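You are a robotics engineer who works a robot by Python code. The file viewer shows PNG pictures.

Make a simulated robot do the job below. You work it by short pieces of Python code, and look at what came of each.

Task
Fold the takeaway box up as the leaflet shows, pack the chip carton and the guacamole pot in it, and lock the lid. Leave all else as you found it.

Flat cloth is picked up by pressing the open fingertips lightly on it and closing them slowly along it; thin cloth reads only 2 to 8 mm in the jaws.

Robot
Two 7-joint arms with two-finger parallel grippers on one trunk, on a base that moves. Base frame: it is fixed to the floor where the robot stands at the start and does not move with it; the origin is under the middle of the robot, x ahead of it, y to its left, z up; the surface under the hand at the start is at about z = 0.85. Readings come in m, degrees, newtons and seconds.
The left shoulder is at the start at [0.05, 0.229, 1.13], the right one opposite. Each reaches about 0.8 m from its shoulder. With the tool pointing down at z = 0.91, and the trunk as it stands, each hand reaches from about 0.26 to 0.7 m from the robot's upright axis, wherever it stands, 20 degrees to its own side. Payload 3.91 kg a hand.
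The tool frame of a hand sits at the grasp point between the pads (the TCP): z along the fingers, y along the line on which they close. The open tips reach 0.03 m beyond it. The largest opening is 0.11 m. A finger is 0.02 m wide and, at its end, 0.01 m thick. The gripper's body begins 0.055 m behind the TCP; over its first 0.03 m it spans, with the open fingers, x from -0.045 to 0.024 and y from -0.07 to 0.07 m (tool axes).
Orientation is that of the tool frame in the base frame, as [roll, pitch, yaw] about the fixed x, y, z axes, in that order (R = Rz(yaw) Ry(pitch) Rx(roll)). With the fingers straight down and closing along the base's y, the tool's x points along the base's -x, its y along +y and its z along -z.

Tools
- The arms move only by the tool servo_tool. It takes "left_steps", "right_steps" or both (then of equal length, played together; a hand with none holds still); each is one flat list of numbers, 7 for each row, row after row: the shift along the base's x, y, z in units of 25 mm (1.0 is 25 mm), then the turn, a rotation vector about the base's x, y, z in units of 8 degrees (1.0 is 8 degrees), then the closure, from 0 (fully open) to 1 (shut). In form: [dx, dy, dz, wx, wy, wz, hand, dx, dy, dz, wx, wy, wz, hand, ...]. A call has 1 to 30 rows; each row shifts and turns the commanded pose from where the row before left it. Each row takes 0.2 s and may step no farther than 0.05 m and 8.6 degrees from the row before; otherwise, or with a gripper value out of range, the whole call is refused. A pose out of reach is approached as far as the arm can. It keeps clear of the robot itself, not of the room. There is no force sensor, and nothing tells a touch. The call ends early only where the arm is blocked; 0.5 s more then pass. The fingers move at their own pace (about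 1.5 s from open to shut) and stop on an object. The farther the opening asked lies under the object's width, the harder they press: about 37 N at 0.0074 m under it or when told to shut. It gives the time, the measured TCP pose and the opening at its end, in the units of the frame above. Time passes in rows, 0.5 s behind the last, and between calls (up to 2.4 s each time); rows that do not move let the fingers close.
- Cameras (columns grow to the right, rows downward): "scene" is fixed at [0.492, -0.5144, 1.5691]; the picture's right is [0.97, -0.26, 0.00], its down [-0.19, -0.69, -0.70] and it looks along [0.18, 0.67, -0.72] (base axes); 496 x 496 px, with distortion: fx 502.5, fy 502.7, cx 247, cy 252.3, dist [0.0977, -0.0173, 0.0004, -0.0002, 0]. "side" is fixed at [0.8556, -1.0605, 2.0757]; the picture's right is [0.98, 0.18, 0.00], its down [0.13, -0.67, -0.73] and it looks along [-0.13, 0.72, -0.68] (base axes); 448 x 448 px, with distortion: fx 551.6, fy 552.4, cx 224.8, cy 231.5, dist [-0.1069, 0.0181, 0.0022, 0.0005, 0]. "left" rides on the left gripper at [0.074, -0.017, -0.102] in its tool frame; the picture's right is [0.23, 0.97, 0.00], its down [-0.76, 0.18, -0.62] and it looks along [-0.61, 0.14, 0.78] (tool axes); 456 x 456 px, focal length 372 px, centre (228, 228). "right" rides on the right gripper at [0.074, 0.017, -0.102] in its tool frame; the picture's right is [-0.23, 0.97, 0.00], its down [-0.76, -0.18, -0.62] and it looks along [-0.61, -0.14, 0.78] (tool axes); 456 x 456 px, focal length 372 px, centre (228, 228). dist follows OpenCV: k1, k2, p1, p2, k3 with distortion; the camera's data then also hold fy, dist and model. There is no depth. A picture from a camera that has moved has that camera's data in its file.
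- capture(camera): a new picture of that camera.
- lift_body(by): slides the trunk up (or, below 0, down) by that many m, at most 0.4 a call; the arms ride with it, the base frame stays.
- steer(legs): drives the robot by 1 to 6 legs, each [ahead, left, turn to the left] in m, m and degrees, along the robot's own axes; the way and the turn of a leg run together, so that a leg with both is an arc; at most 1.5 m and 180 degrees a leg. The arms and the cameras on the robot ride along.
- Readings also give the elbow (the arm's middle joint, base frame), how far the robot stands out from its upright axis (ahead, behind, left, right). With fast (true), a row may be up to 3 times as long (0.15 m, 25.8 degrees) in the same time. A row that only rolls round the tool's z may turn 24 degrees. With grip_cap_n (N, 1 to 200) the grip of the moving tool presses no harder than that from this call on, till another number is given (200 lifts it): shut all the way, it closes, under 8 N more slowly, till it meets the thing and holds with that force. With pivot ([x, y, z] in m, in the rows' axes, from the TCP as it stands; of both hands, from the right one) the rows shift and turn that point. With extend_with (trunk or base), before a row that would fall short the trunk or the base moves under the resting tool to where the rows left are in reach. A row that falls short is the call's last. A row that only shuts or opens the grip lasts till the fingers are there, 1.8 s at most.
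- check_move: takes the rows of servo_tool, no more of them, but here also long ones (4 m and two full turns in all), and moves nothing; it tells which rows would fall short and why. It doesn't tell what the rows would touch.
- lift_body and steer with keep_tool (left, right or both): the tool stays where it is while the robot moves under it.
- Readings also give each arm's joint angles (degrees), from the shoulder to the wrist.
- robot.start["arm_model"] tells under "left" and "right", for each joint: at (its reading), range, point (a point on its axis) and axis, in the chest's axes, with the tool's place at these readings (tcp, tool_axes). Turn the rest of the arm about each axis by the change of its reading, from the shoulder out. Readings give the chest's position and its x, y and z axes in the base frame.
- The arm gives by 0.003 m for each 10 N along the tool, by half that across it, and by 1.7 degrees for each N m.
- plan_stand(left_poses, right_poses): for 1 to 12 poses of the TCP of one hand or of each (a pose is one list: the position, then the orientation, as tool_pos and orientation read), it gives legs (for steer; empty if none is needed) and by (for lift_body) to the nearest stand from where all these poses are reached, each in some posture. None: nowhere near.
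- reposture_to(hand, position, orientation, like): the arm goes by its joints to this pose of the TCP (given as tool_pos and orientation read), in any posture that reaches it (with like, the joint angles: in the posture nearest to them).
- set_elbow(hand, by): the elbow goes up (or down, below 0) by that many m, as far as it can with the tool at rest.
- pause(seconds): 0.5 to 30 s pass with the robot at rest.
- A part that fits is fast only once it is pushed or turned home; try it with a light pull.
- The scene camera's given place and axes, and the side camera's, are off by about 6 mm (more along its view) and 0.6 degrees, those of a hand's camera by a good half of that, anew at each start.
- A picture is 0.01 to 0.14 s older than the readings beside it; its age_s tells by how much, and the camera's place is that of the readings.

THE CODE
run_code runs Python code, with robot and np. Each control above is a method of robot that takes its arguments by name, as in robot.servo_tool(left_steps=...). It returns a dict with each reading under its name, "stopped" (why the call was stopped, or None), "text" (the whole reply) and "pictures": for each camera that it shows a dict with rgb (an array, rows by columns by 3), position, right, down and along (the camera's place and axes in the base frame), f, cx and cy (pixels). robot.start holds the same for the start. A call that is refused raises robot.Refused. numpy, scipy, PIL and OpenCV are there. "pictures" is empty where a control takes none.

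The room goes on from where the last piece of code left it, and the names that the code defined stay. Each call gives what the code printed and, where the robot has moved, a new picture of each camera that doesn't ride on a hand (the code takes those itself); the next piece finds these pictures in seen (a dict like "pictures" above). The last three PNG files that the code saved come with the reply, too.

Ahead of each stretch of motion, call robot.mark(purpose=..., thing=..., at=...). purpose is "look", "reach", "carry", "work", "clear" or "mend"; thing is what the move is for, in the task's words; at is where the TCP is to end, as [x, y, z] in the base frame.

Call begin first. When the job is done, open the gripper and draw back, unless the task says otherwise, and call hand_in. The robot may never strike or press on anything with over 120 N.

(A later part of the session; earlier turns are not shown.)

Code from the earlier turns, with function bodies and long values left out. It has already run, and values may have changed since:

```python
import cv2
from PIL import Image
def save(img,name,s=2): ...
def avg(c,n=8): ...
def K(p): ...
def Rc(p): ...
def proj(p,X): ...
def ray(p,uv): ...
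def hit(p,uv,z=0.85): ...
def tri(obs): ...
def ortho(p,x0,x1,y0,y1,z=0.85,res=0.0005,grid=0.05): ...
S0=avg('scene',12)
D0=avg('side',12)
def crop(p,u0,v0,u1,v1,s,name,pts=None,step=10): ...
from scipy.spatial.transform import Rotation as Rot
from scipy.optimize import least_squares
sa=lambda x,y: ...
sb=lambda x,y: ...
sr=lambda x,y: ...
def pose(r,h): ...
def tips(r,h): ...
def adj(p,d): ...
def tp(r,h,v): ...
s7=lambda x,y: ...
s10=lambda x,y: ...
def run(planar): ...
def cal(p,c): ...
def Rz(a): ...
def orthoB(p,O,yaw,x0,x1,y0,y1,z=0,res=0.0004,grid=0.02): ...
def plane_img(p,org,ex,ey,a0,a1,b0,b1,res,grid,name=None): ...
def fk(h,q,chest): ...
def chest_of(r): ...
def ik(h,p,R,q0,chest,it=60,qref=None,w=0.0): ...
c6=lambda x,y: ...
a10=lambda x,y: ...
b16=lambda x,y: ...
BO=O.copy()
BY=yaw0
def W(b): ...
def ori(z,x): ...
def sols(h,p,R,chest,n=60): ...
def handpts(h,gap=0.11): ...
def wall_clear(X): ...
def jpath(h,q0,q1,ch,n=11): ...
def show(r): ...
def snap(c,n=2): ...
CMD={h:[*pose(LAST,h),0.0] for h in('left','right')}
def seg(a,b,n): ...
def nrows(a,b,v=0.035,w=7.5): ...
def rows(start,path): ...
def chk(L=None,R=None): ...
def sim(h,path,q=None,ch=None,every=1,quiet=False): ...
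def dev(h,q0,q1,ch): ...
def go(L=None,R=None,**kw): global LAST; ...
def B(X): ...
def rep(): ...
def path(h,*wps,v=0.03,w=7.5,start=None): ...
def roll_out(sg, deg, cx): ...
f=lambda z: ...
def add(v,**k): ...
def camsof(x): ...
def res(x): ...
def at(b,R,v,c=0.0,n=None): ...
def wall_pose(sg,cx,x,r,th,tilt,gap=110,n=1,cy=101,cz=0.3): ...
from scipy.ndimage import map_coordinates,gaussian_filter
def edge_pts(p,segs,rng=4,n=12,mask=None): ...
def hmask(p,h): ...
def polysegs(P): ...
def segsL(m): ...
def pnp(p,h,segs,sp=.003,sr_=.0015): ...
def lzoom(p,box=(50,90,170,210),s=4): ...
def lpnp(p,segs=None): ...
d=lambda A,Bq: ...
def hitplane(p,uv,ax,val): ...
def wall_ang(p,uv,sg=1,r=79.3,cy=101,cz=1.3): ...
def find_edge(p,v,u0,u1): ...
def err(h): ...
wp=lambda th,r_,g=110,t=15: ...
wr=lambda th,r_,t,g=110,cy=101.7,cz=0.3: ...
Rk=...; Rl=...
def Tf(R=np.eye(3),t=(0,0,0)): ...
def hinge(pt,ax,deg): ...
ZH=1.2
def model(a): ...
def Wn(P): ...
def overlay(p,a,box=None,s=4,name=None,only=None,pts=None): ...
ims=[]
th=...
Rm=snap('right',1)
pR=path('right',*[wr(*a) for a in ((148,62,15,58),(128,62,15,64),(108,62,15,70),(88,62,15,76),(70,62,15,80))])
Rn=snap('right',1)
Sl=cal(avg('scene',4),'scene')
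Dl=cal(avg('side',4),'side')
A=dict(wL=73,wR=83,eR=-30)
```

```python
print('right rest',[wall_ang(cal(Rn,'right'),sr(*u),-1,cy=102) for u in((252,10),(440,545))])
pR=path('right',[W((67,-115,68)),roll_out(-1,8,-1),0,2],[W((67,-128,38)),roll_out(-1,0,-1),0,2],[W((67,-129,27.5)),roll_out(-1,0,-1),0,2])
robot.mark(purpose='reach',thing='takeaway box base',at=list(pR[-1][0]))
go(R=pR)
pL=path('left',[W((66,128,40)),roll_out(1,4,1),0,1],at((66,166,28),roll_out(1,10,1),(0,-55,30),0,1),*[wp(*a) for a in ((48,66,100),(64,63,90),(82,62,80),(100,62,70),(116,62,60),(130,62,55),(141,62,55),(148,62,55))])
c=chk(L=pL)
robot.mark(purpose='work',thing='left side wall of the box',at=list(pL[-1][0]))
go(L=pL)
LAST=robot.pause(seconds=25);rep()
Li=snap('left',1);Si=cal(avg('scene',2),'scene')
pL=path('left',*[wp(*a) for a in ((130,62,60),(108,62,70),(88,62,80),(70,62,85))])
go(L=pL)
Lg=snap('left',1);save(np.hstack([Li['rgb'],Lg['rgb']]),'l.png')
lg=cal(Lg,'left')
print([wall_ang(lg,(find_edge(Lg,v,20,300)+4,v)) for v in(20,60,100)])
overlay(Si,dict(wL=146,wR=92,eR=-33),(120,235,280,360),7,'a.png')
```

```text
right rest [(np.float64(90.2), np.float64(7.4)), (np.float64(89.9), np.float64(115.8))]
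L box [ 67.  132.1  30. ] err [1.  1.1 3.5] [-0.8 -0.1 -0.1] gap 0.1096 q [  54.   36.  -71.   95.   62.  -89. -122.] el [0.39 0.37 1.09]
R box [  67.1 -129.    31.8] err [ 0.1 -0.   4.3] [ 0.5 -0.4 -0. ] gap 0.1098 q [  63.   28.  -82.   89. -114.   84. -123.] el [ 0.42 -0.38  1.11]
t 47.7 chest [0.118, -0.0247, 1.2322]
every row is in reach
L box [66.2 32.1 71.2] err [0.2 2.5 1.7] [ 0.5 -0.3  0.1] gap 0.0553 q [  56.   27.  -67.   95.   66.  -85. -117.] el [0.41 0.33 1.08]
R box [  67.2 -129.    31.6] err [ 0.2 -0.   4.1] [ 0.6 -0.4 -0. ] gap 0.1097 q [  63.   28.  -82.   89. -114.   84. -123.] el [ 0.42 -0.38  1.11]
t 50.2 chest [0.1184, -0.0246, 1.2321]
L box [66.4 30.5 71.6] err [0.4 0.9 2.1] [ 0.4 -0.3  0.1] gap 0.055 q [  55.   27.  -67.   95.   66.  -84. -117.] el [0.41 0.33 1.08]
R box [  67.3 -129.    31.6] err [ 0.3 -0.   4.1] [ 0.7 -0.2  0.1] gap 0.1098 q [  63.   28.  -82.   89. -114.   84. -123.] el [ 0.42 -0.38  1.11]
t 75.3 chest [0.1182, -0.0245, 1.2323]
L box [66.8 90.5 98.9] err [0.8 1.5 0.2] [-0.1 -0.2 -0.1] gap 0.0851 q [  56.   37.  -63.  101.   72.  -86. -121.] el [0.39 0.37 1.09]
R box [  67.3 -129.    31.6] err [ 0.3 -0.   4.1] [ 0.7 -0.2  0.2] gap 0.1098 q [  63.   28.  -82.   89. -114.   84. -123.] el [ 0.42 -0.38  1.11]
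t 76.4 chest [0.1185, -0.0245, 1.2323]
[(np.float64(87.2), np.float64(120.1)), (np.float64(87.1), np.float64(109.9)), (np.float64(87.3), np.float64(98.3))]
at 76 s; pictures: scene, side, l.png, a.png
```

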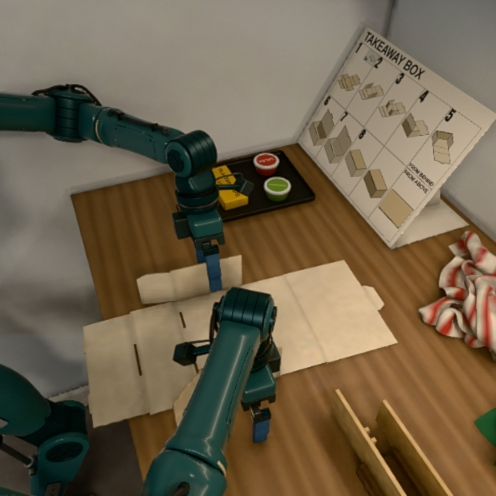

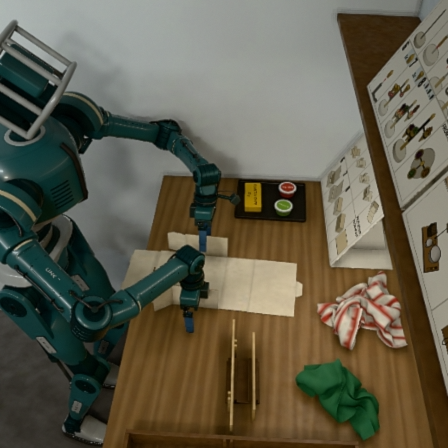

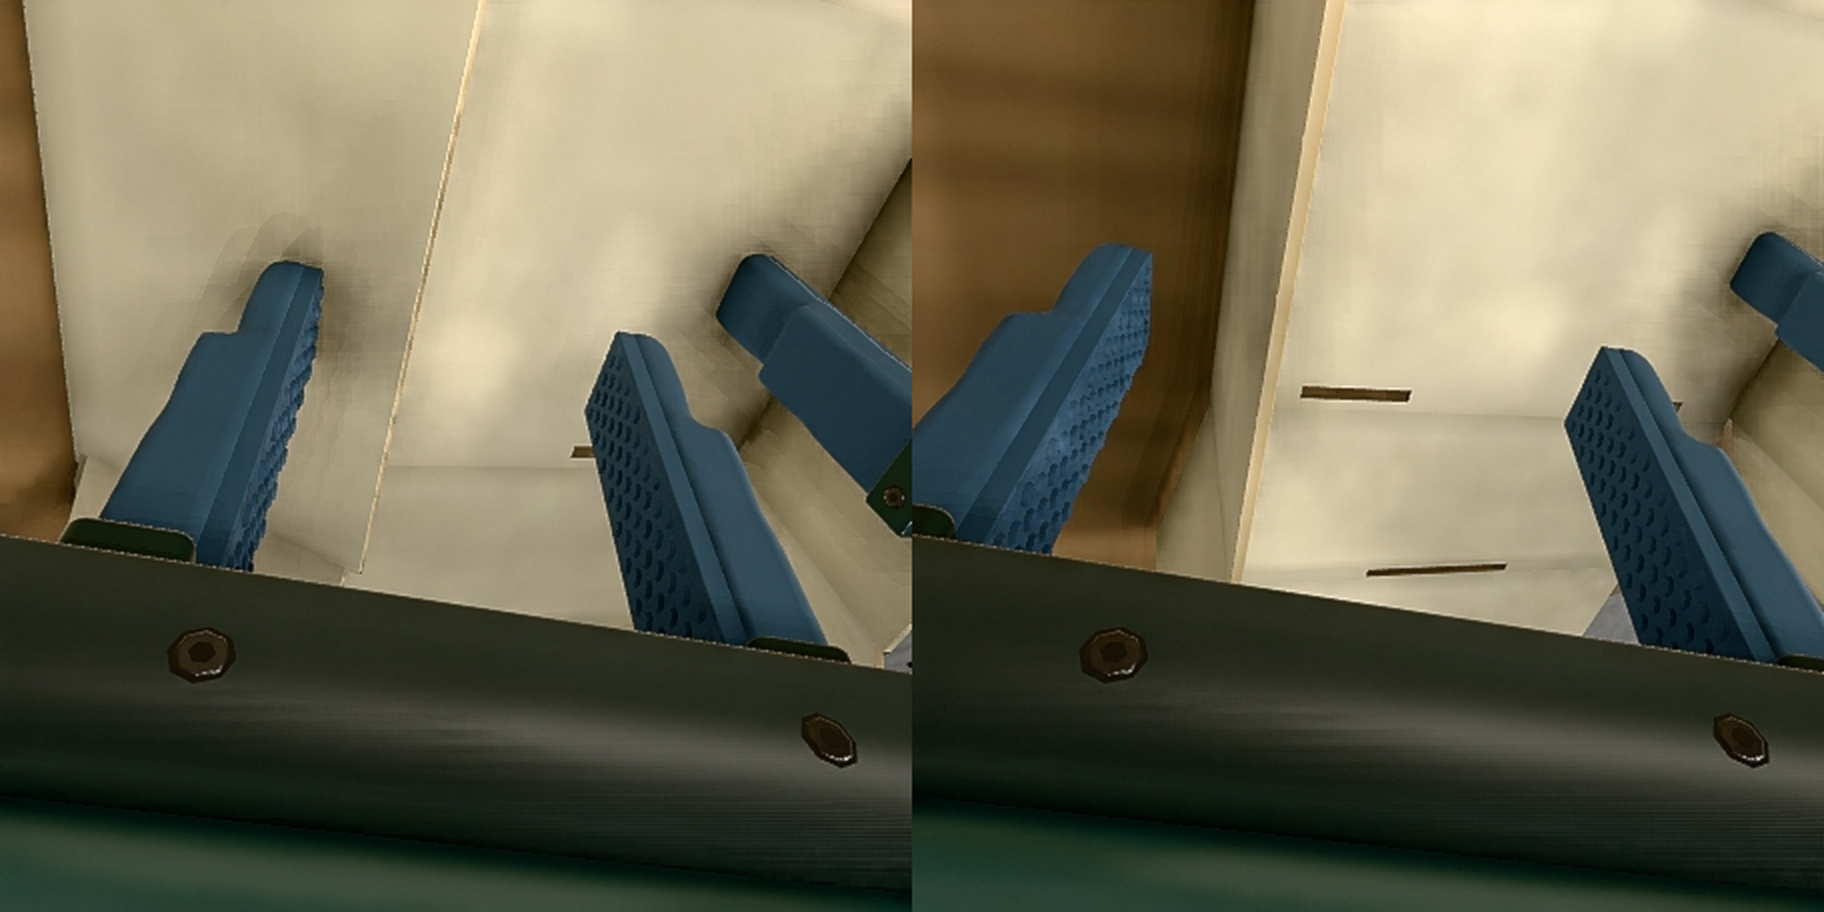

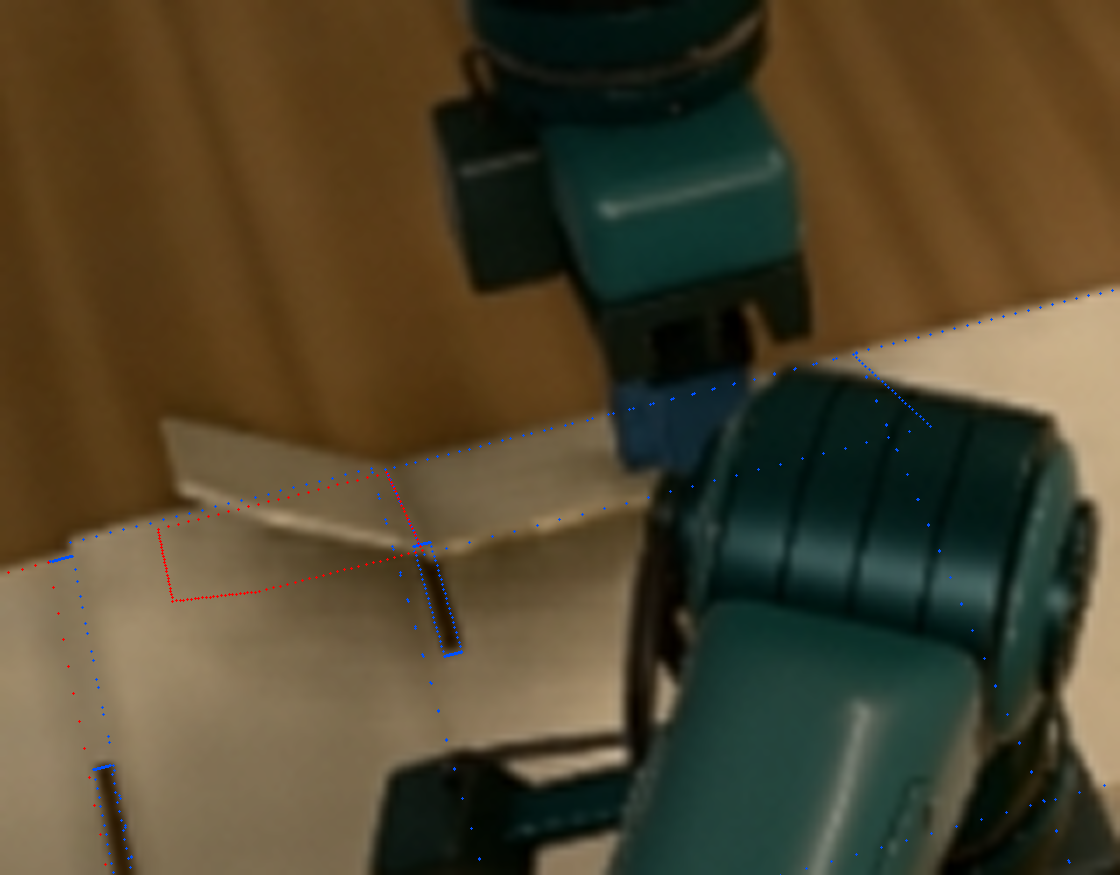

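```python
def ear_pose(sg,cx,phi,r_=42,lean=15,z=8,n=1,c=1.0,xdir=None):
    f=np.radians(phi);u=np.array([-np.cos(f),-sg*np.sin(f)]);nn=np.array([-np.sin(f),sg*np.cos(f)])
    d=1+9.5*(abs(nn[0])+abs(nn[1]))
    p=np.array([2.5,sg*101.5-0.4])+r_*u+d*nn;t=np.radians(lean)
    R=ori((-nn[0]*np.sin(t),-nn[1]*np.sin(t),-np.cos(t)),xdir or (cx,0,0))
    return at((p[0],p[1],z),R,(0,0,30),c,n)
R15=roll_out(1,15,1)
app=[[W((52,106,116)),R15,0.35,1],[W((28,130,118)),R15,0.55,1],[W((0,150,106)),R15,0.75,1],[W((-20,152,82)),R15,0.9,1],[W((-27,146,56)),R15,1,1],ear_pose(1,1,-28)]
pL=path('left',*app,*[ear_pose(1,1,ph) for ph in (-8,12,32,52,72,92,110,126,139,148)])
c=chk(L=pL);sim('left',pL,every=2)
for a,b in zip([CMD['left']]+pL,pL): print(B(b[0]).round(),round(np.linalg.norm(b[0]-a[0])*1000),round(np.degrees(Rot.from_matrix(b[1]@a[1].T).magnitude()),1))
Sl=cal(avg('scene',4),'scene')
overlay(Sl,dict(wL=87,wR=90,eR=-33,eL=-12),(120,235,300,440),5,'a.png')
```

```text
every row is in reach
   0 [  56.   40.  -61.  106.   74.  -88. -119.] e0.000 [0.38 0.39 1.1 ] wall 0.04
   2 [  49.   52.  -60.  119.   75.  -85. -118.] e0.000 [0.33 0.44 1.11] wall -0.02
   4 [  43.   53.  -63.  120.   67.  -78. -117.] e0.000 [0.31 0.44 1.09] wall -0.02
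   6 [  42.   49.  -66.  118.   65.  -79. -116.] e0.000 [0.32 0.43 1.08] wall -0.01
   8 [  40.   45.  -69.  125.   49.  -80. -104.] e0.000 [0.33 0.41 1.06] wall 0.01
   10 [ 44.  35. -74. 121.  38. -91. -99.] e0.000 [0.36 0.37 1.05] wall 0.06
   12 [  49.   26.  -77.  111.   39. -100. -101.] e0.000 [0.39 0.32 1.05] wall 0.11
   14 [  53.   22.  -77.  102.   44. -104. -105.] e0.000 [0.41 0.3  1.06] wall 0.13
   15 [  53.   21.  -76.  100.   45. -105. -106.] e0.000 [0.41 0.3  1.06] wall 0.13
[ 52. 106. 116.] 28 0.0
[ 28. 130. 118.] 34 0.0
[  0. 150. 106.] 36 0.0
[-20. 152.  82.] 31 0.0
[-27. 146.  56.] 28 0.0
[-24. 140.  37.] 20 7.2
[-36. 126.  37.] 18 5.2
[-43. 112.  37.] 16 5.2
[-45.  97.  37.] 15 5.2
[-41.  82.  37.] 16 5.2
[-30.  68.  37.] 18 5.3
[-15.  58.  37.] 18 5.3
[-3. 54. 37.] 12 4.8
[ 9. 54. 37.] 12 4.2
[20. 57. 37.] 11 3.4
[27. 60. 37.] 8 2.3
at 76 s; pictures: scene, side, a.png
```

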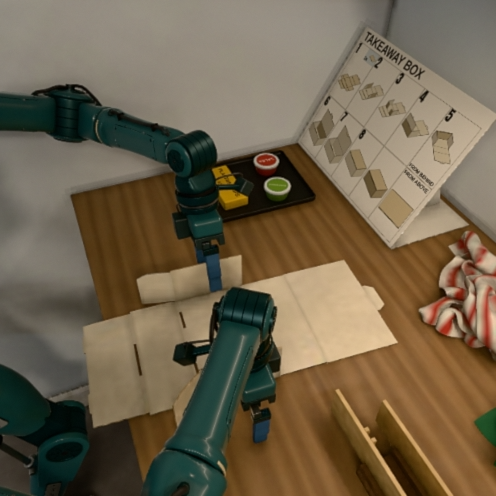

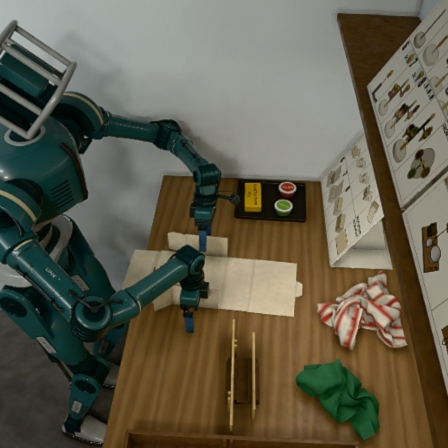

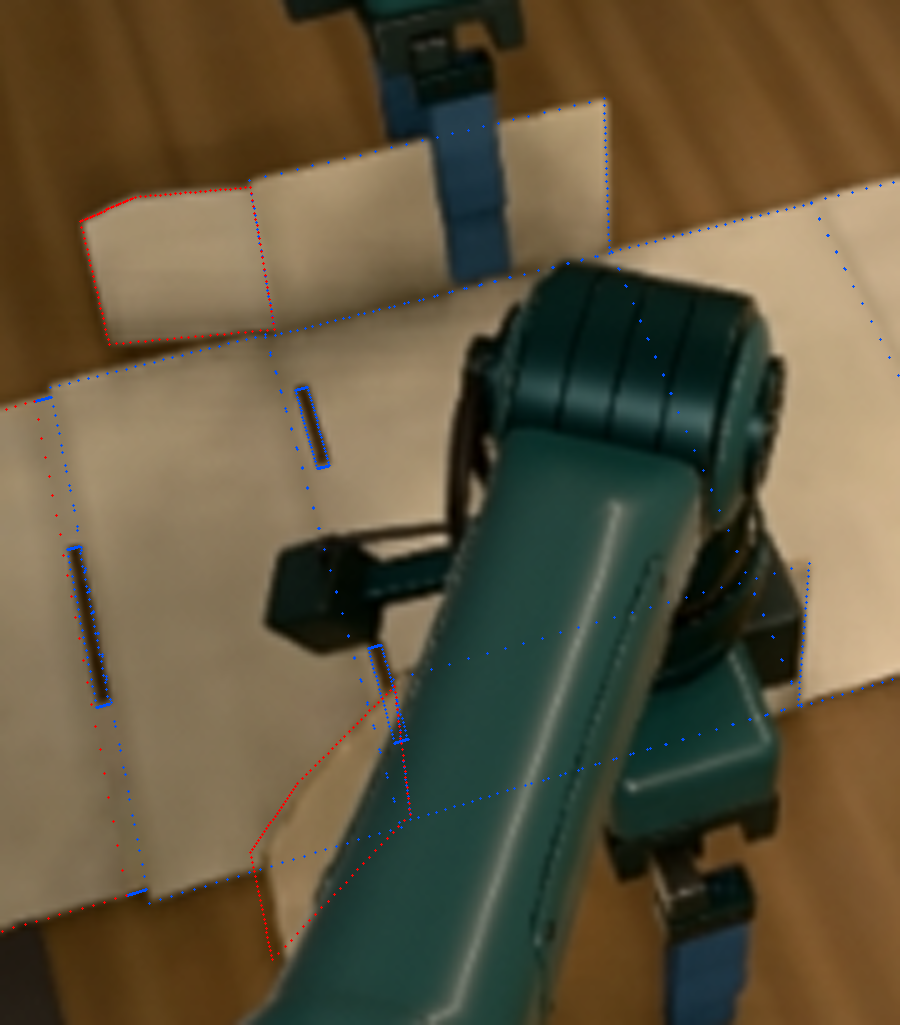

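```python
def wall_clear(X): X=np.atleast_2d(X);return ((0.446+0.128*X[:,0]-X[:,1])*0.992).min()
def swivel(h,q,q3,ch=None,pr=None):
    ch=ch or chest_of(LAST);q=np.array(q,float);p,R=pr or fk(h,q,ch)[:2]
    for v in np.linspace(q[2],q3,8)[1:]:
        f=lambda z:(lambda o:np.r_[o[0]-p,.3*Rot.from_matrix(R@o[1].T).as_rotvec()])(fk(h,np.insert(z,2,v),ch))
        q=np.insert(least_squares(f,np.delete(q,2)).x,2,v)
    return q
ch=chest_of(LAST)
for q3 in(-90,-110,-125,-135):
    q=swivel('left',LAST['left_joint angles'],q3);el=fk('left',q,ch)[2][3];print(q3,q.round(),el.round(3),round(wall_clear(el)-.06,3))
    if q3 in(-125,-135): sim('left',pL,q=q,every=2)
```

```text
-90 [  76.   41.  -90.  101.   85.  -70. -117.] [0.41  0.391 1.174] 0.046
-110 [  92.   39. -110.  101.   95.  -58. -117.] [0.423 0.383 1.233] 0.056
-125 [ 102.   34. -125.  101.  104.  -47. -119.] [0.431 0.364 1.279] 0.076
   0 [ 106.   38. -126.  106.  104.  -49. -119.] e0.000 [0.42 0.38 1.29] wall 0.06
   2 [ 109.   48. -132.  119.   96.  -46. -115.] e0.000 [0.38 0.43 1.29] wall 0.01
   4 [ 103.   46. -136.  120.   83.  -40. -106.] e0.000 [0.39 0.42 1.27] wall 0.02
   6 [ 101.   40. -137.  118.   83.  -37. -102.] e0.000 [0.41 0.39 1.26] wall 0.05
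   8 [  98.   35. -135.  125.   57.  -42.  -73.] e0.000 [0.43 0.37 1.26] wall 0.07
   10 [  97.   23. -132.  121.   55.  -54.  -64.] e0.000 [0.46 0.31 1.25] wall 0.13
   12 [  98.   14. -131.  111.   68.  -60.  -72.] e0.000 [0.47 0.26 1.26] wall 0.18
   14 [  98.   11. -130.  102.   80.  -63.  -83.] e0.000 [0.48 0.25 1.26] wall 0.20
   15 [  98.   11. -130.  100.   83.  -64.  -87.] e0.000 [0.48 0.25 1.26] wall 0.20
-135 [ 109.   29. -135.  101.  113.  -40. -123.] [0.436 0.343 1.31 ] 0.097
   0 [ 113.   33. -136.  106.  112.  -41. -122.] e0.000 [0.42 0.36 1.32] wall 0.08
   2 [ 118.   41. -144.  119.  103.  -36. -117.] e0.000 [0.39 0.4  1.33] wall 0.04
   4 [ 110.   40. -146.  120.   87.  -31. -104.] e0.000 [0.41 0.39 1.3 ] wall 0.04
   6 [ 106.   35. -144.  118.   86.  -30. -101.] e0.000 [0.42 0.37 1.29] wall 0.07
   8 [ 102.   31. -140.  125.   56.  -38.  -68.] e0.000 [0.44 0.35 1.28] wall 0.09
   10 [ 100.   20. -136.  121.   55.  -50.  -61.] e0.000 [0.46 0.3  1.27] wall 0.15
   12 [ 102.   11. -135.  111.   70.  -55.  -69.] e0.000 [0.47 0.25 1.28] wall 0.20
   14 [ 101.    8. -135.  102.   83.  -58.  -82.] e0.000 [0.47 0.23 1.28] wall 0.21
   15 [ 101.    8. -135.  100.   86.  -59.  -87.] e0.000 [0.48 0.23 1.28] wall 0.21
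at 76 s; pictures: none, as the robot has not moved
```

```python
ro=lambda t:roll_out(1,t,1)
app=[[W((52,104,120)),ro(12),1,1],[W((28,124,123)),ro(8),1,1],[W((0,138,119)),ro(5),1,1],[W((-20,141,94)),ro(5),1,1],[W((-27,139,62)),ro(7),1,1],ear_pose(1,1,-25,lean=11)]
fold=[ear_pose(1,1,ph,lean=l) for ph,l in ((-6,13),(13,15),(32,15),(52,15),(72,15),(92,15),(110,15),(126,15),(139,15),(148,15))]
robot.mark(purpose='reach',thing='left ear of the box',at=list(app[-1][0]))
r=robot.set_elbow(hand='left',by=0.19);LAST=r;print(r['stopped']);rep()
pL=path('left',*app,*fold)
sim('left',pL,every=2);c=chk(L=pL)
```

```text
None
L box [66.9 90.2 98.8] err [0.9 1.2 0.1] [-0.1 -0.2 -0.1] gap 0.0851 q [ 105.   33. -128.  101.  106.  -46. -120.] el [0.43 0.36 1.29]
R box [  67.4 -128.9   31.5] err [0.4 0.1 4. ] [ 0.7 -0.2  0.2] gap 0.1097 q [  63.   28.  -81.   89. -113.   85. -123.] el [ 0.43 -0.38  1.1 ]
t 78.4 chest [0.1195, -0.0267, 1.2298]
   0 [ 109.   35. -129.  106.  105.  -49. -117.] e0.000 [0.42 0.37 1.31] wall 0.07
   2 [ 116.   38. -135.  119.   97.  -51. -107.] e0.000 [0.41 0.38 1.33] wall 0.06
   4 [ 109.   37. -140.  121.   85.  -43.  -98.] e0.000 [0.42 0.38 1.3 ] wall 0.06
   6 [ 104.   37. -140.  119.   82.  -35.  -98.] e0.000 [0.42 0.38 1.28] wall 0.06
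   8 [ 101.   34. -138.  125.   56.  -40.  -71.] e0.000 [0.43 0.36 1.27] wall 0.08
   10 [  99.   22. -134.  122.   55.  -53.  -63.] e0.000 [0.46 0.31 1.26] wall 0.14
   12 [ 100.   13. -133.  112.   69.  -58.  -70.] e0.000 [0.47 0.26 1.27] wall 0.19
   14 [ 100.   10. -132.  103.   81.  -61.  -83.] e0.000 [0.48 0.24 1.27] wall 0.20
   15 [ 100.   10. -132.  100.   84.  -62.  -87.] e0.000 [0.48 0.24 1.27] wall 0.21
every row is in reach
at 78 s; pictures: scene, side
```

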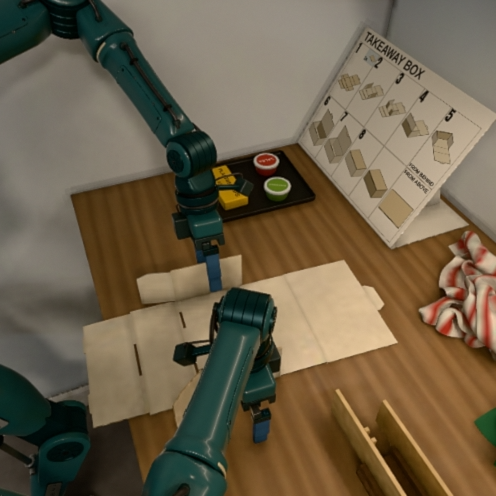

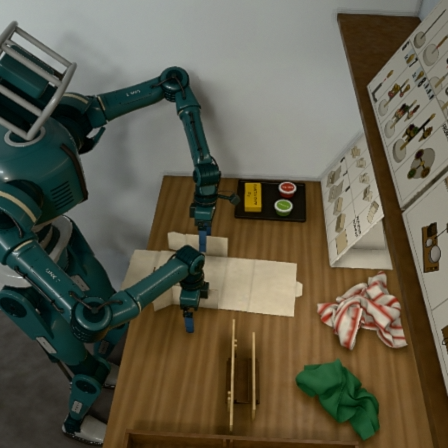

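```python
robot.mark(purpose='work',thing='left ear of the box',at=list(pL[-1][0]))
go(L=pL)
Sl=cal(avg('scene',3),'scene');Dl=cal(avg('side',3),'side');La=snap('left',1)
A=dict(wL=82,wR=90,eR=-33,eL=148)
overlay(Sl,A,(120,200,300,400),5,'a.png');overlay(cal(La,'left'),A,None,2,'l.png')
```

```text
L box [26.3 60.5 37.3] err [-0.3  0.2  0.3] [-0.3  0.2  0.1] gap 0.0 q [  89.   17. -119.  100.   75.  -74.  -89.] el [0.47 0.28 1.22]
R box [  67.3 -130.1   31.1] err [ 0.3 -1.1  3.6] [ 0.7 -0.3 -0.2] gap 0.1098 q [  63.   28.  -82.   88. -114.   84. -123.] el [ 0.42 -0.38  1.11]
t 81.9 chest [0.1186, -0.0255, 1.234]
at 82 s; pictures: scene, side, a.png, l.png
```

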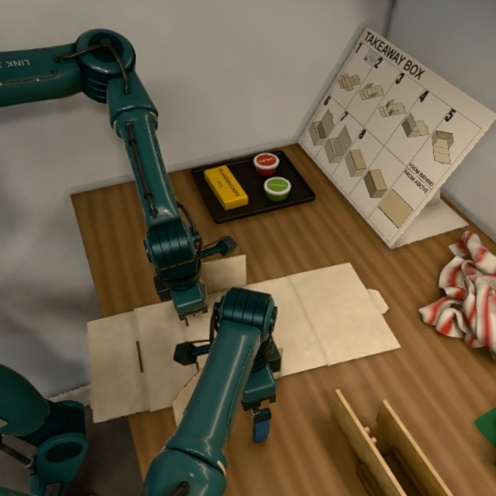

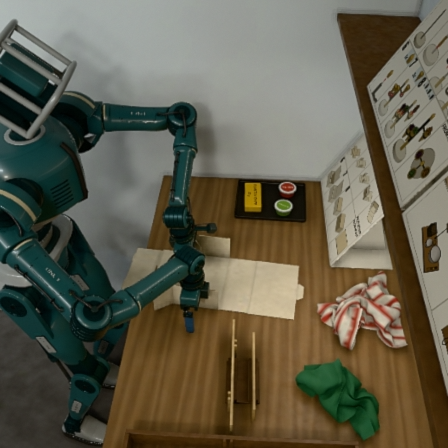

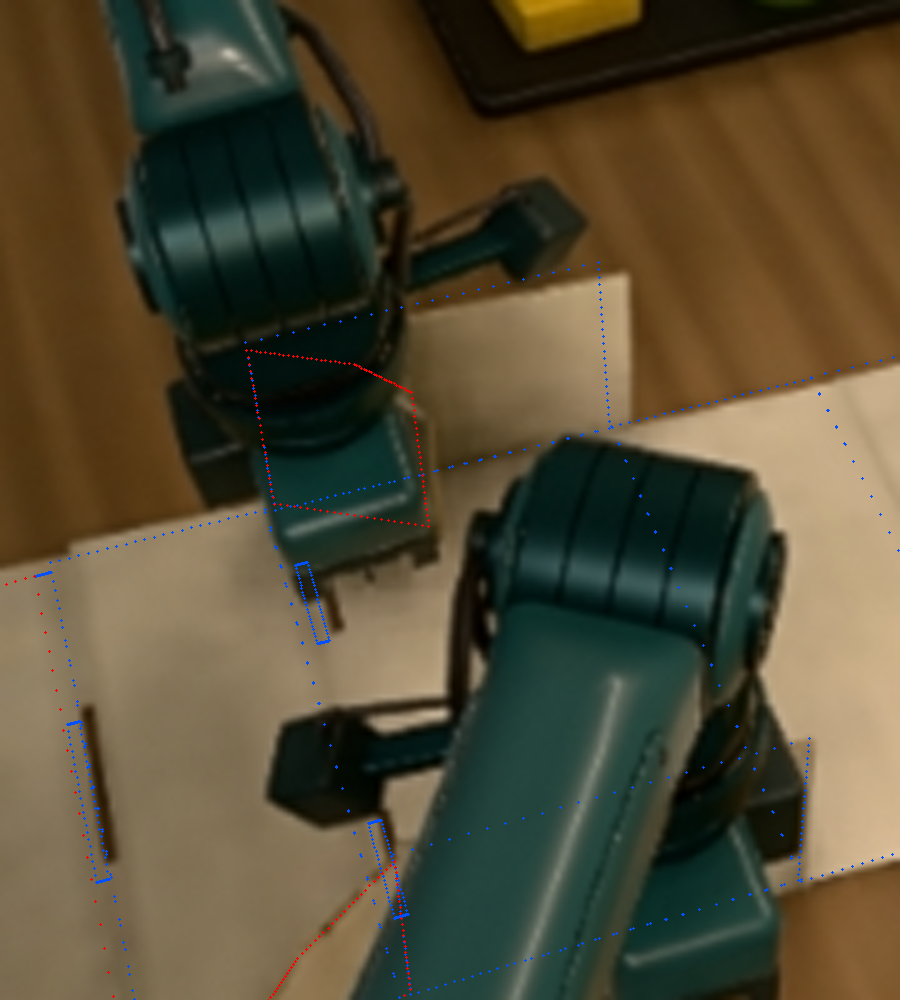

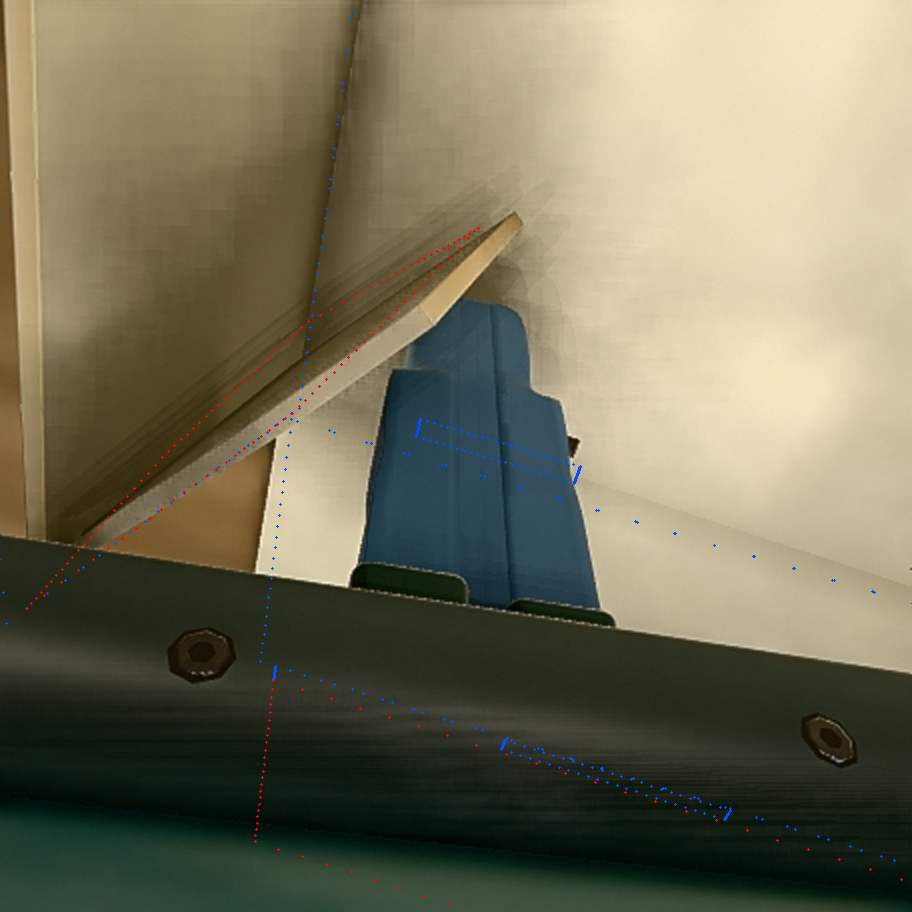

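```python
def fitpts(A,keys,obs,prior=None):
    # obs: (camera, panel, vertex index or (i,j) edge, uv)
    def f(v):
        a=dict(A);a.update(zip(keys,v));M=model(a);o=[]
        for p,n,i,uv in obs:
            if isinstance(i,tuple):
                P0,P1=M[n][i[0]],M[n][i[1]];o_=B(p['position']);d=Rz(BY).T@ray(p,uv)
                nr=np.cross(P0-o_,P1-o_);o.append(nr@d/np.linalg.norm(nr)*p['f'])
            else: o+=list(proj(p,Wn(M[n][i]))-uv)
        return np.r_[o,[(v[j]-A.get(k,0))*(prior or {}).get(k,0.001) for j,k in enumerate(keys)]]
    s=least_squares(f,[A.get(k,0) for k in keys]);a=dict(A);a.update({k:round(float(v),2) for k,v in zip(keys,s.x)})
    print({k:a[k] for k in keys},'res',s.fun[:-len(keys)].round(1));return a
def fitedges(A,keys,cams,edges,rngs=(7,4,2.5),prior=None):
    # bright panel against darker ground; edges: (panel,i,j)
    A=dict(A)
    for rng in rngs:
        M=model(A);E=[]
        for p in cams:
            g=gaussian_filter(p['rgb'][...,2].astype(float),0.5)
            for n,i,j in edges:
                c=proj(p,Wn(M[n].mean(0)))
                for s in np.linspace(.08,.92,14):
                    X=M[n][i]+(M[n][j]-M[n][i])*s;uv=proj(p,Wn(X));d=proj(p,Wn(X+(M[n][j]-M[n][i])*1e-3))-uv;d/=np.linalg.norm(d);nr=np.array([-d[1],d[0]])
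                    if nr@(c-uv)<0:nr=-nr
                    if not(6<uv[0]<g.shape[1]-6 and 6<uv[1]<g.shape[0]-6):continue
                    t=np.arange(-rng,rng+.01,.1);v=np.mean([map_coordinates(g,[uv[1]+t*nr[1]+e*d[1],uv[0]+t*nr[0]+e*d[0]],order=3,prefilter=False) for e in(-1,0,1)],0)
                    gr=np.gradient(v,t);k=np.argmax(gr)
                    if gr[k]>10 and 2<k<len(t)-3:E.append((p,n,i,j,s,uv+t[k]*nr,nr))
        def f(v):
            a=dict(A);a.update(zip(keys,v));M=model(a)
            return np.r_[[(proj(p,Wn(M[n][i]+(M[n][j]-M[n][i])*s))-uv)@nr for p,n,i,j,s,uv,nr in E],[(v[j]-A.get(k,0))*(prior or {}).get(k,0.001) for j,k in enumerate(keys)]]
        s=least_squares(f,[A.get(k,0) for k in keys],loss='cauchy',f_scale=.5);A.update({k:round(float(v),2) for k,v in zip(keys,s.x)})
    print({k:A[k] for k in keys},len(E),'med',np.median(np.abs(s.fun)).round(2));return A
FLAT=[('l',0,3),('l',1,2),('l',2,3),('b',0,3),('b',1,2),('i',0,3),('i',1,2),('i',2,3),('f',0,3),('f',1,2)]
A0=fitedges({},['dx','dy','yaw'],[cal(S0,'scene'),cal(D0,'side')],FLAT)
A=fitedges(dict(A,dx=3,dy=2,yaw=-2),['dx','dy','yaw'],[Sl,Dl],FLAT)
la=cal(La,'left')
A=fitpts(A,['wL','eL'],[(la,'wL',(2,3),sr(20,20)),(la,'wL',(2,3),sr(36,520)),(la,'eL',2,sr(428,317)),(la,'eL',3,sr(518,217)),(la,'eL',(1,2),sr(95,538))])
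overlay(Sl,A,(70,200,410,440),4,'a.png');overlay(la,A,None,2,'l.png')
```

```text
{'dx': 0.15, 'dy': 0.87, 'yaw': 0.06} 239 med 0.2
{'dx': 4.72, 'dy': 3.19, 'yaw': -1.95} 211 med 0.2
{'wL': 94.87, 'eL': 147.89} res [ 35.4  28.4 -56.7  53.1 -31.1  31.4 -26.4]
at 82 s; pictures: a.png, l.png
```

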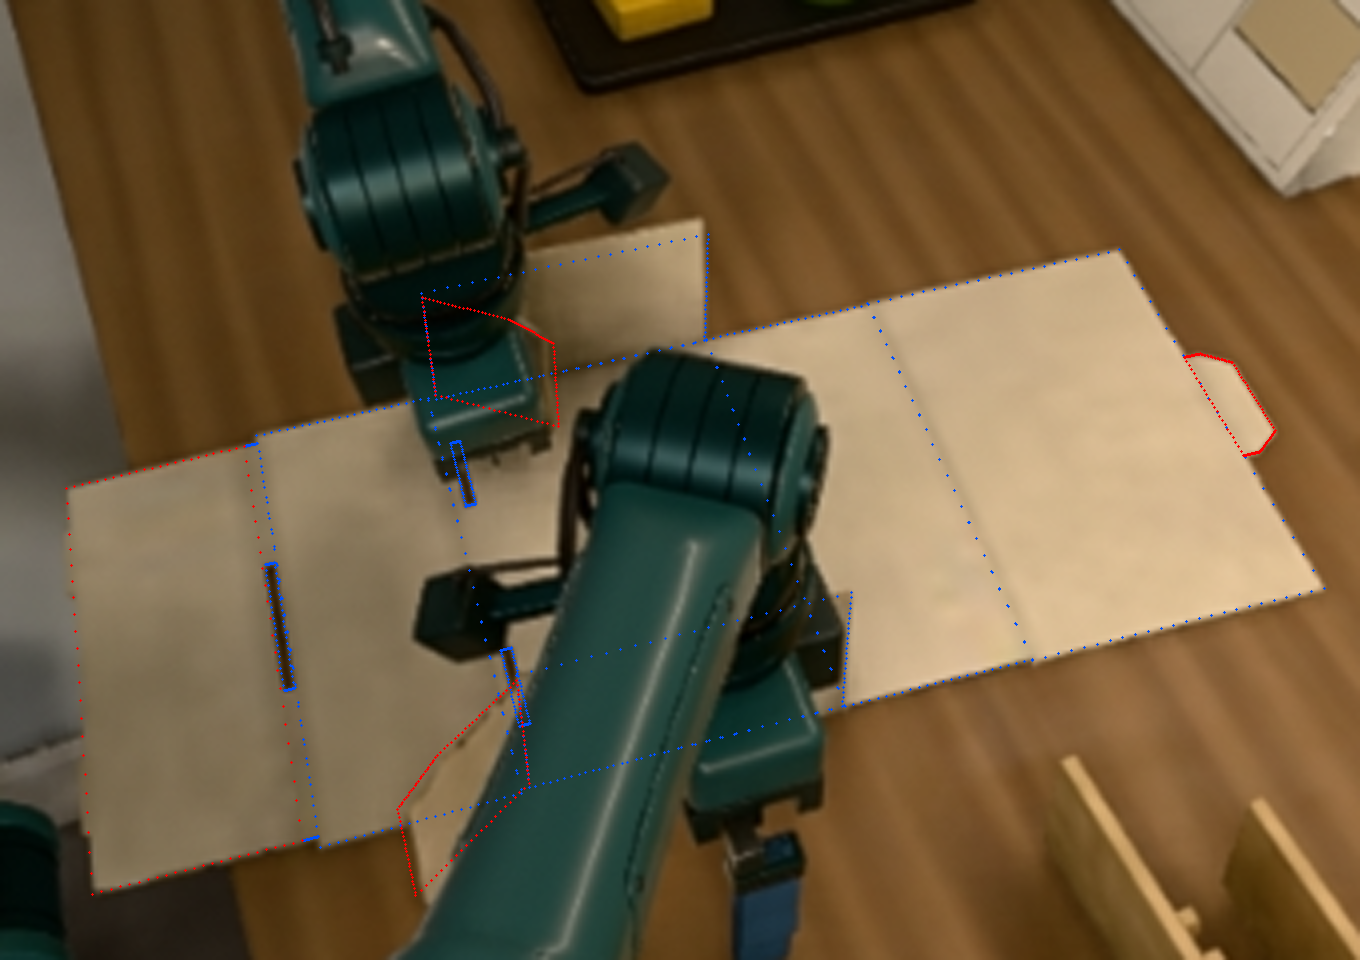

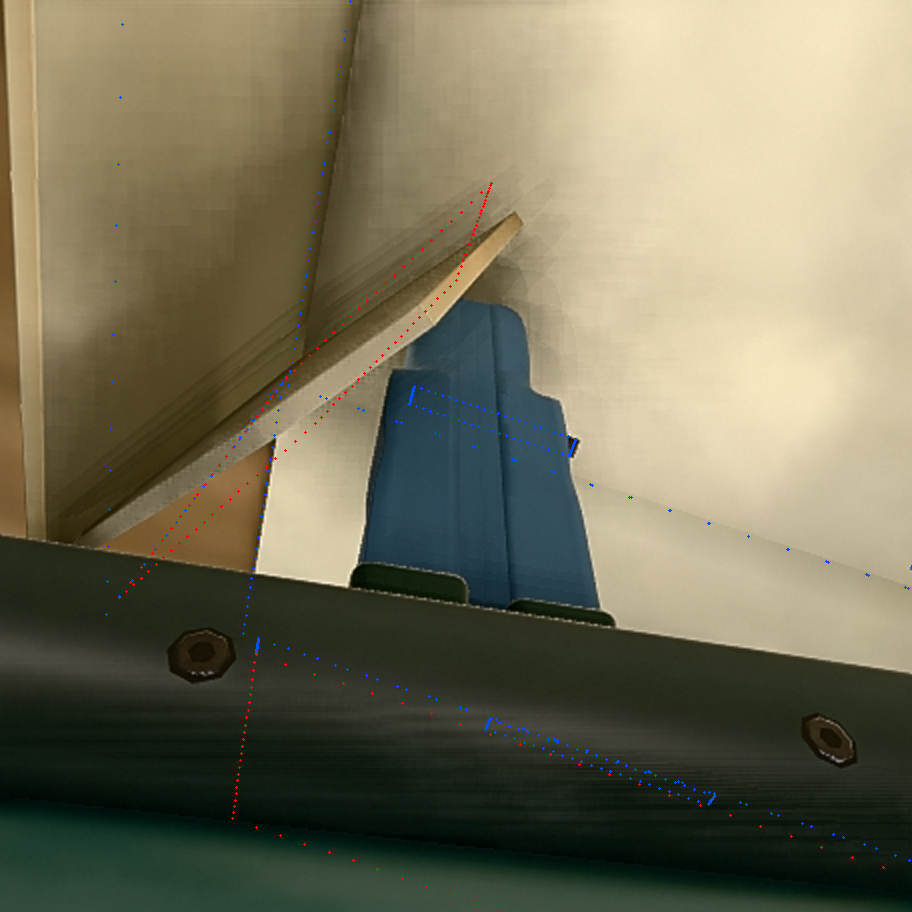

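```python
A['dy']=2.7
A=fitpts(A,['wL','eL'],[(la,'wL',(2,3),sr(20,20)),(la,'wL',(2,3),sr(36,520)),(la,'eL',3,sr(428,317)),(la,'eL',4,sr(518,217))])
overlay(la,A,None,2,'l.png')
```

```text
{'wL': 88.18, 'eL': 141.22} res [ 0.5  0.8 -1.   1.6 -2.6  0.3]
at 82 s; pictures: l.png
```

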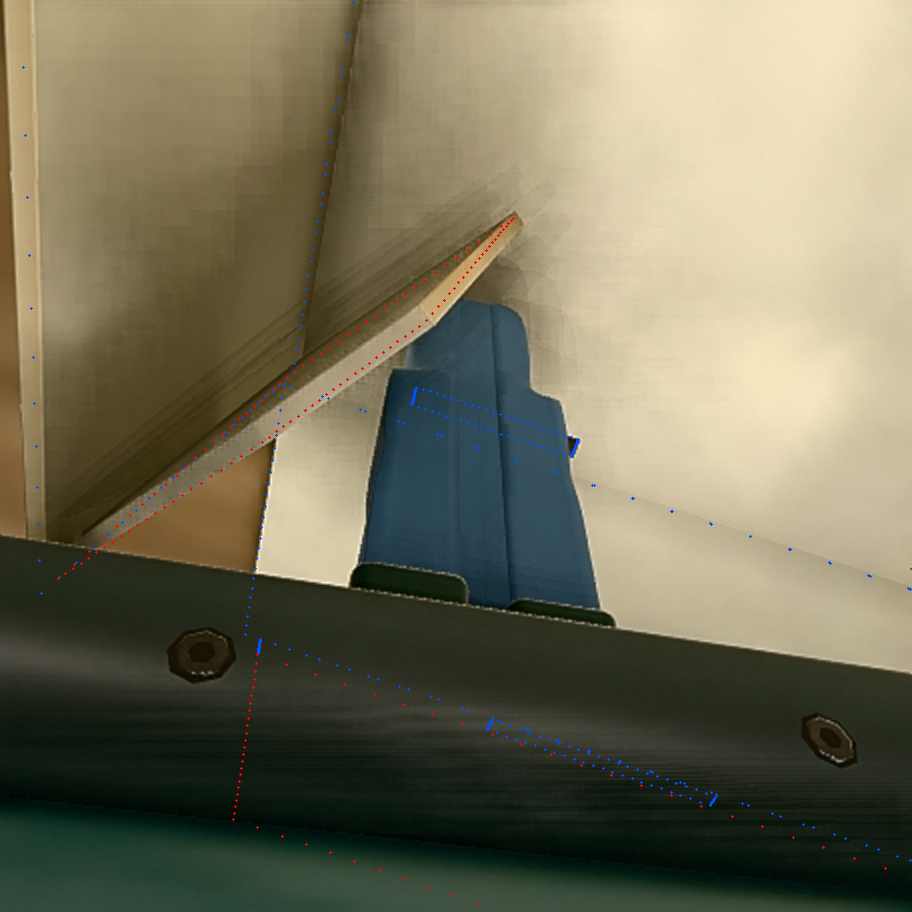

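```python
def rebase(A):
    global BO,BY
    BO=W((A['dx'],A['dy'],0));BY=BY+np.radians(A['yaw']);A=dict(A,dx=0,dy=0,yaw=0);print('frame',BO.round(4),np.degrees(BY).round(2));return A
A=rebase(A)
pL=path('left',ear_pose(1,1,149))
robot.mark(purpose='work',thing='left ear of the box',at=list(pL[-1][0]))
go(L=pL);LAST=robot.pause(seconds=10)
La=snap('left',1)
pL=path('left',*[ear_pose(1,1,ph,z=z_) for ph,z_ in ((130,8),(108,8),(86,9),(66,16))])
robot.mark(purpose='clear',thing='left ear of the box',at=list(pL[-1][0]))
go(L=pL)
Lb=snap('left',1);Sl=cal(avg('scene',3),'scene');Dl=cal(avg('side',3),'side')
A=fitedges(A,['dx','dy','yaw'],[Sl,Dl],FLAT)
Image.fromarray(np.hstack([overlay(cal(La,'left'),dict(A,eL=149),None,2),overlay(cal(Lb,'left'),dict(A,eL=84),None,2)])).save('l.png')
```

```text
frame [ 0.5183 -0.0003  0.8512] 1.3
L box [27.9 61.7 36.9] err [ 0.7  0.9 -0.1] [-0.2 -0.  -0.1] gap 0.0 q [  89.   17. -119.   99.   75.  -74.  -92.] el [0.47 0.28 1.22]
R box [  67.1 -130.6   31.1] err [ 0.4 -1.1  3.6] [ 0.7 -0.3 -0.2] gap 0.1098 q [  63.   28.  -82.   88. -114.   84. -123.] el [ 0.42 -0.38  1.1 ]
t 82.6 chest [0.1186, -0.0255, 1.2339]
L box [-33.7  72.8  45.1] err [0.3 1.4 0.1] [-0.2  0.1 -0.2] gap 0.0 q [  90.   33. -122.  123.   55.  -60.  -76.] el [0.44 0.36 1.22]
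R box [  67.2 -130.5   31.1] err [ 0.5 -1.   3.6] [ 0.7 -0.6 -0.2] gap 0.1098 q [  63.   28.  -81.   89. -114.   84. -123.] el [ 0.43 -0.38  1.11]
t 94.2 chest [0.1193, -0.0242, 1.2304]
{'dx': -0.01, 'dy': 0.54, 'yaw': -0.02} 202 med 0.2
at 94 s; pictures: scene, side, l.png
```

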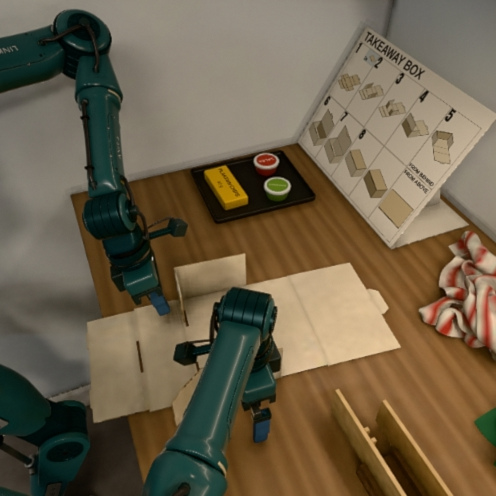

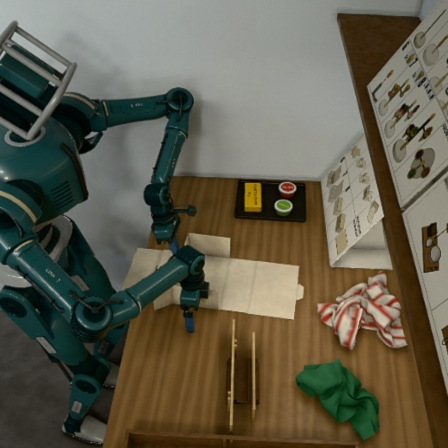

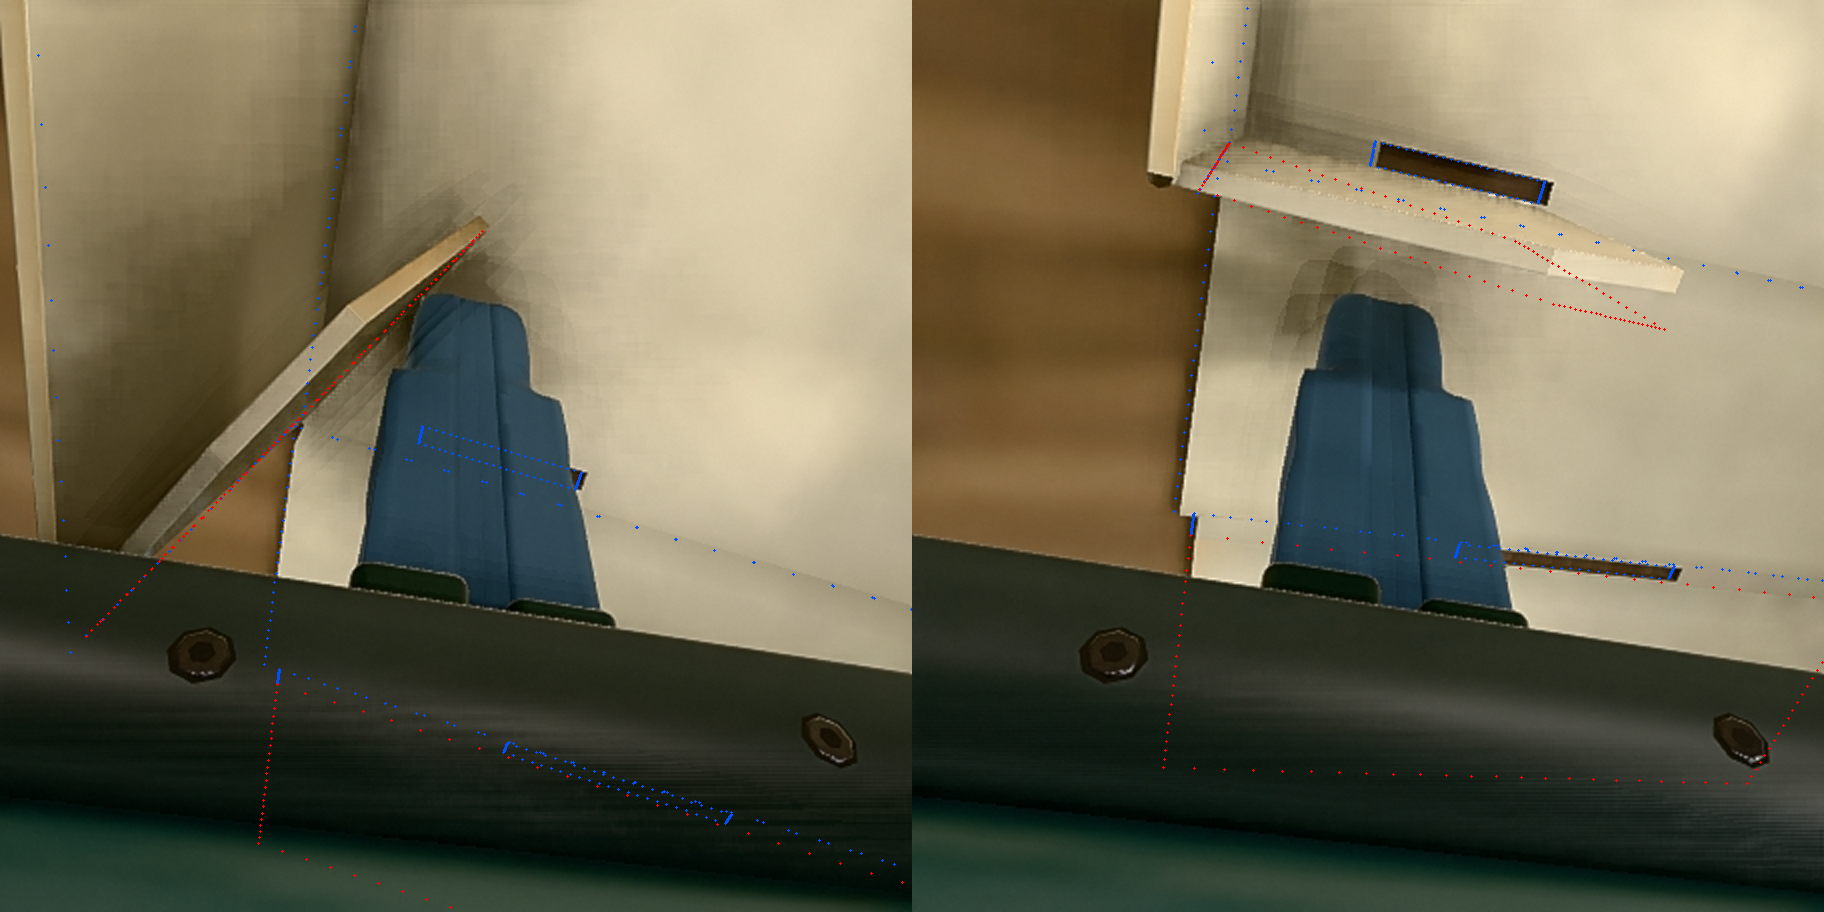

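```python
A.update(dx=0,dy=-0.5,yaw=0)
lb=cal(Lb,'left');q=lambda x,y:sr(x-912,y)
A=fitpts(A,['wL','eL'],[(lb,'wL',(2,3),q(1175,10)),(lb,'wL',3,q(1162,176)),(lb,'eL',2,q(1550,262)),(lb,'eL',3,q(1679,281))])
A.update(dy=0)
def pitch(deg,cx,roll=0,sg=1):  # deg>0: tool points ahead; <0: points toward the robot
    t=np.radians(deg);u=np.radians(roll);return ori((np.sin(t),-sg*np.sin(u),-np.cos(t)),(cx,0,0))
RH=pitch(-15,1)
hold=at((112,87,1.0),RH,(0,0,30),1-34/110);print(B(hold[0]))
pL=path('left',[W((-36,74,85)),pitch(10,1),1,1],[W((-26,78,122)),pitch(6,1),.9,1],[W((10,84,134)),pitch(0,1),.7,1],[W((50,87,134)),pitch(-6,1),.5,1],[W((90,88,128)),pitch(-11,1),.5,1],[W((118,88,105)),RH,.5,1],[W((120,88,70)),RH,.5,1],[W((120,88,40)),RH,.5,1],hold)
chk(L=pL);sim('left',pL,every=2);
```

```text
{'wL': 84.99, 'eL': 90.45} res [ 0.9 -1.   4.8 -1.5  0.3  0.1 -0.5]
[119.76457135  87.          29.97777479]
every row is in reach
   0 [  96.   30. -119.  123.   69.  -67.  -80.] e0.000 [0.45 0.34 1.25] wall 0.10
   2 [ 102.   32. -114.  111.   93.  -70. -103.] e0.000 [0.44 0.35 1.28] wall 0.09
   4 [  96.   24. -112.   81.  108.  -79. -126.] e0.000 [0.46 0.31 1.25] wall 0.13
   6 [  88.   17. -112.   62.  110.  -79. -137.] e0.000 [0.47 0.27 1.21] wall 0.17
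   8 [  83.   14. -113.   58.  109.  -76. -139.] e0.000 [0.47 0.26 1.19] wall 0.18
at 94 s; pictures: scene, side
```

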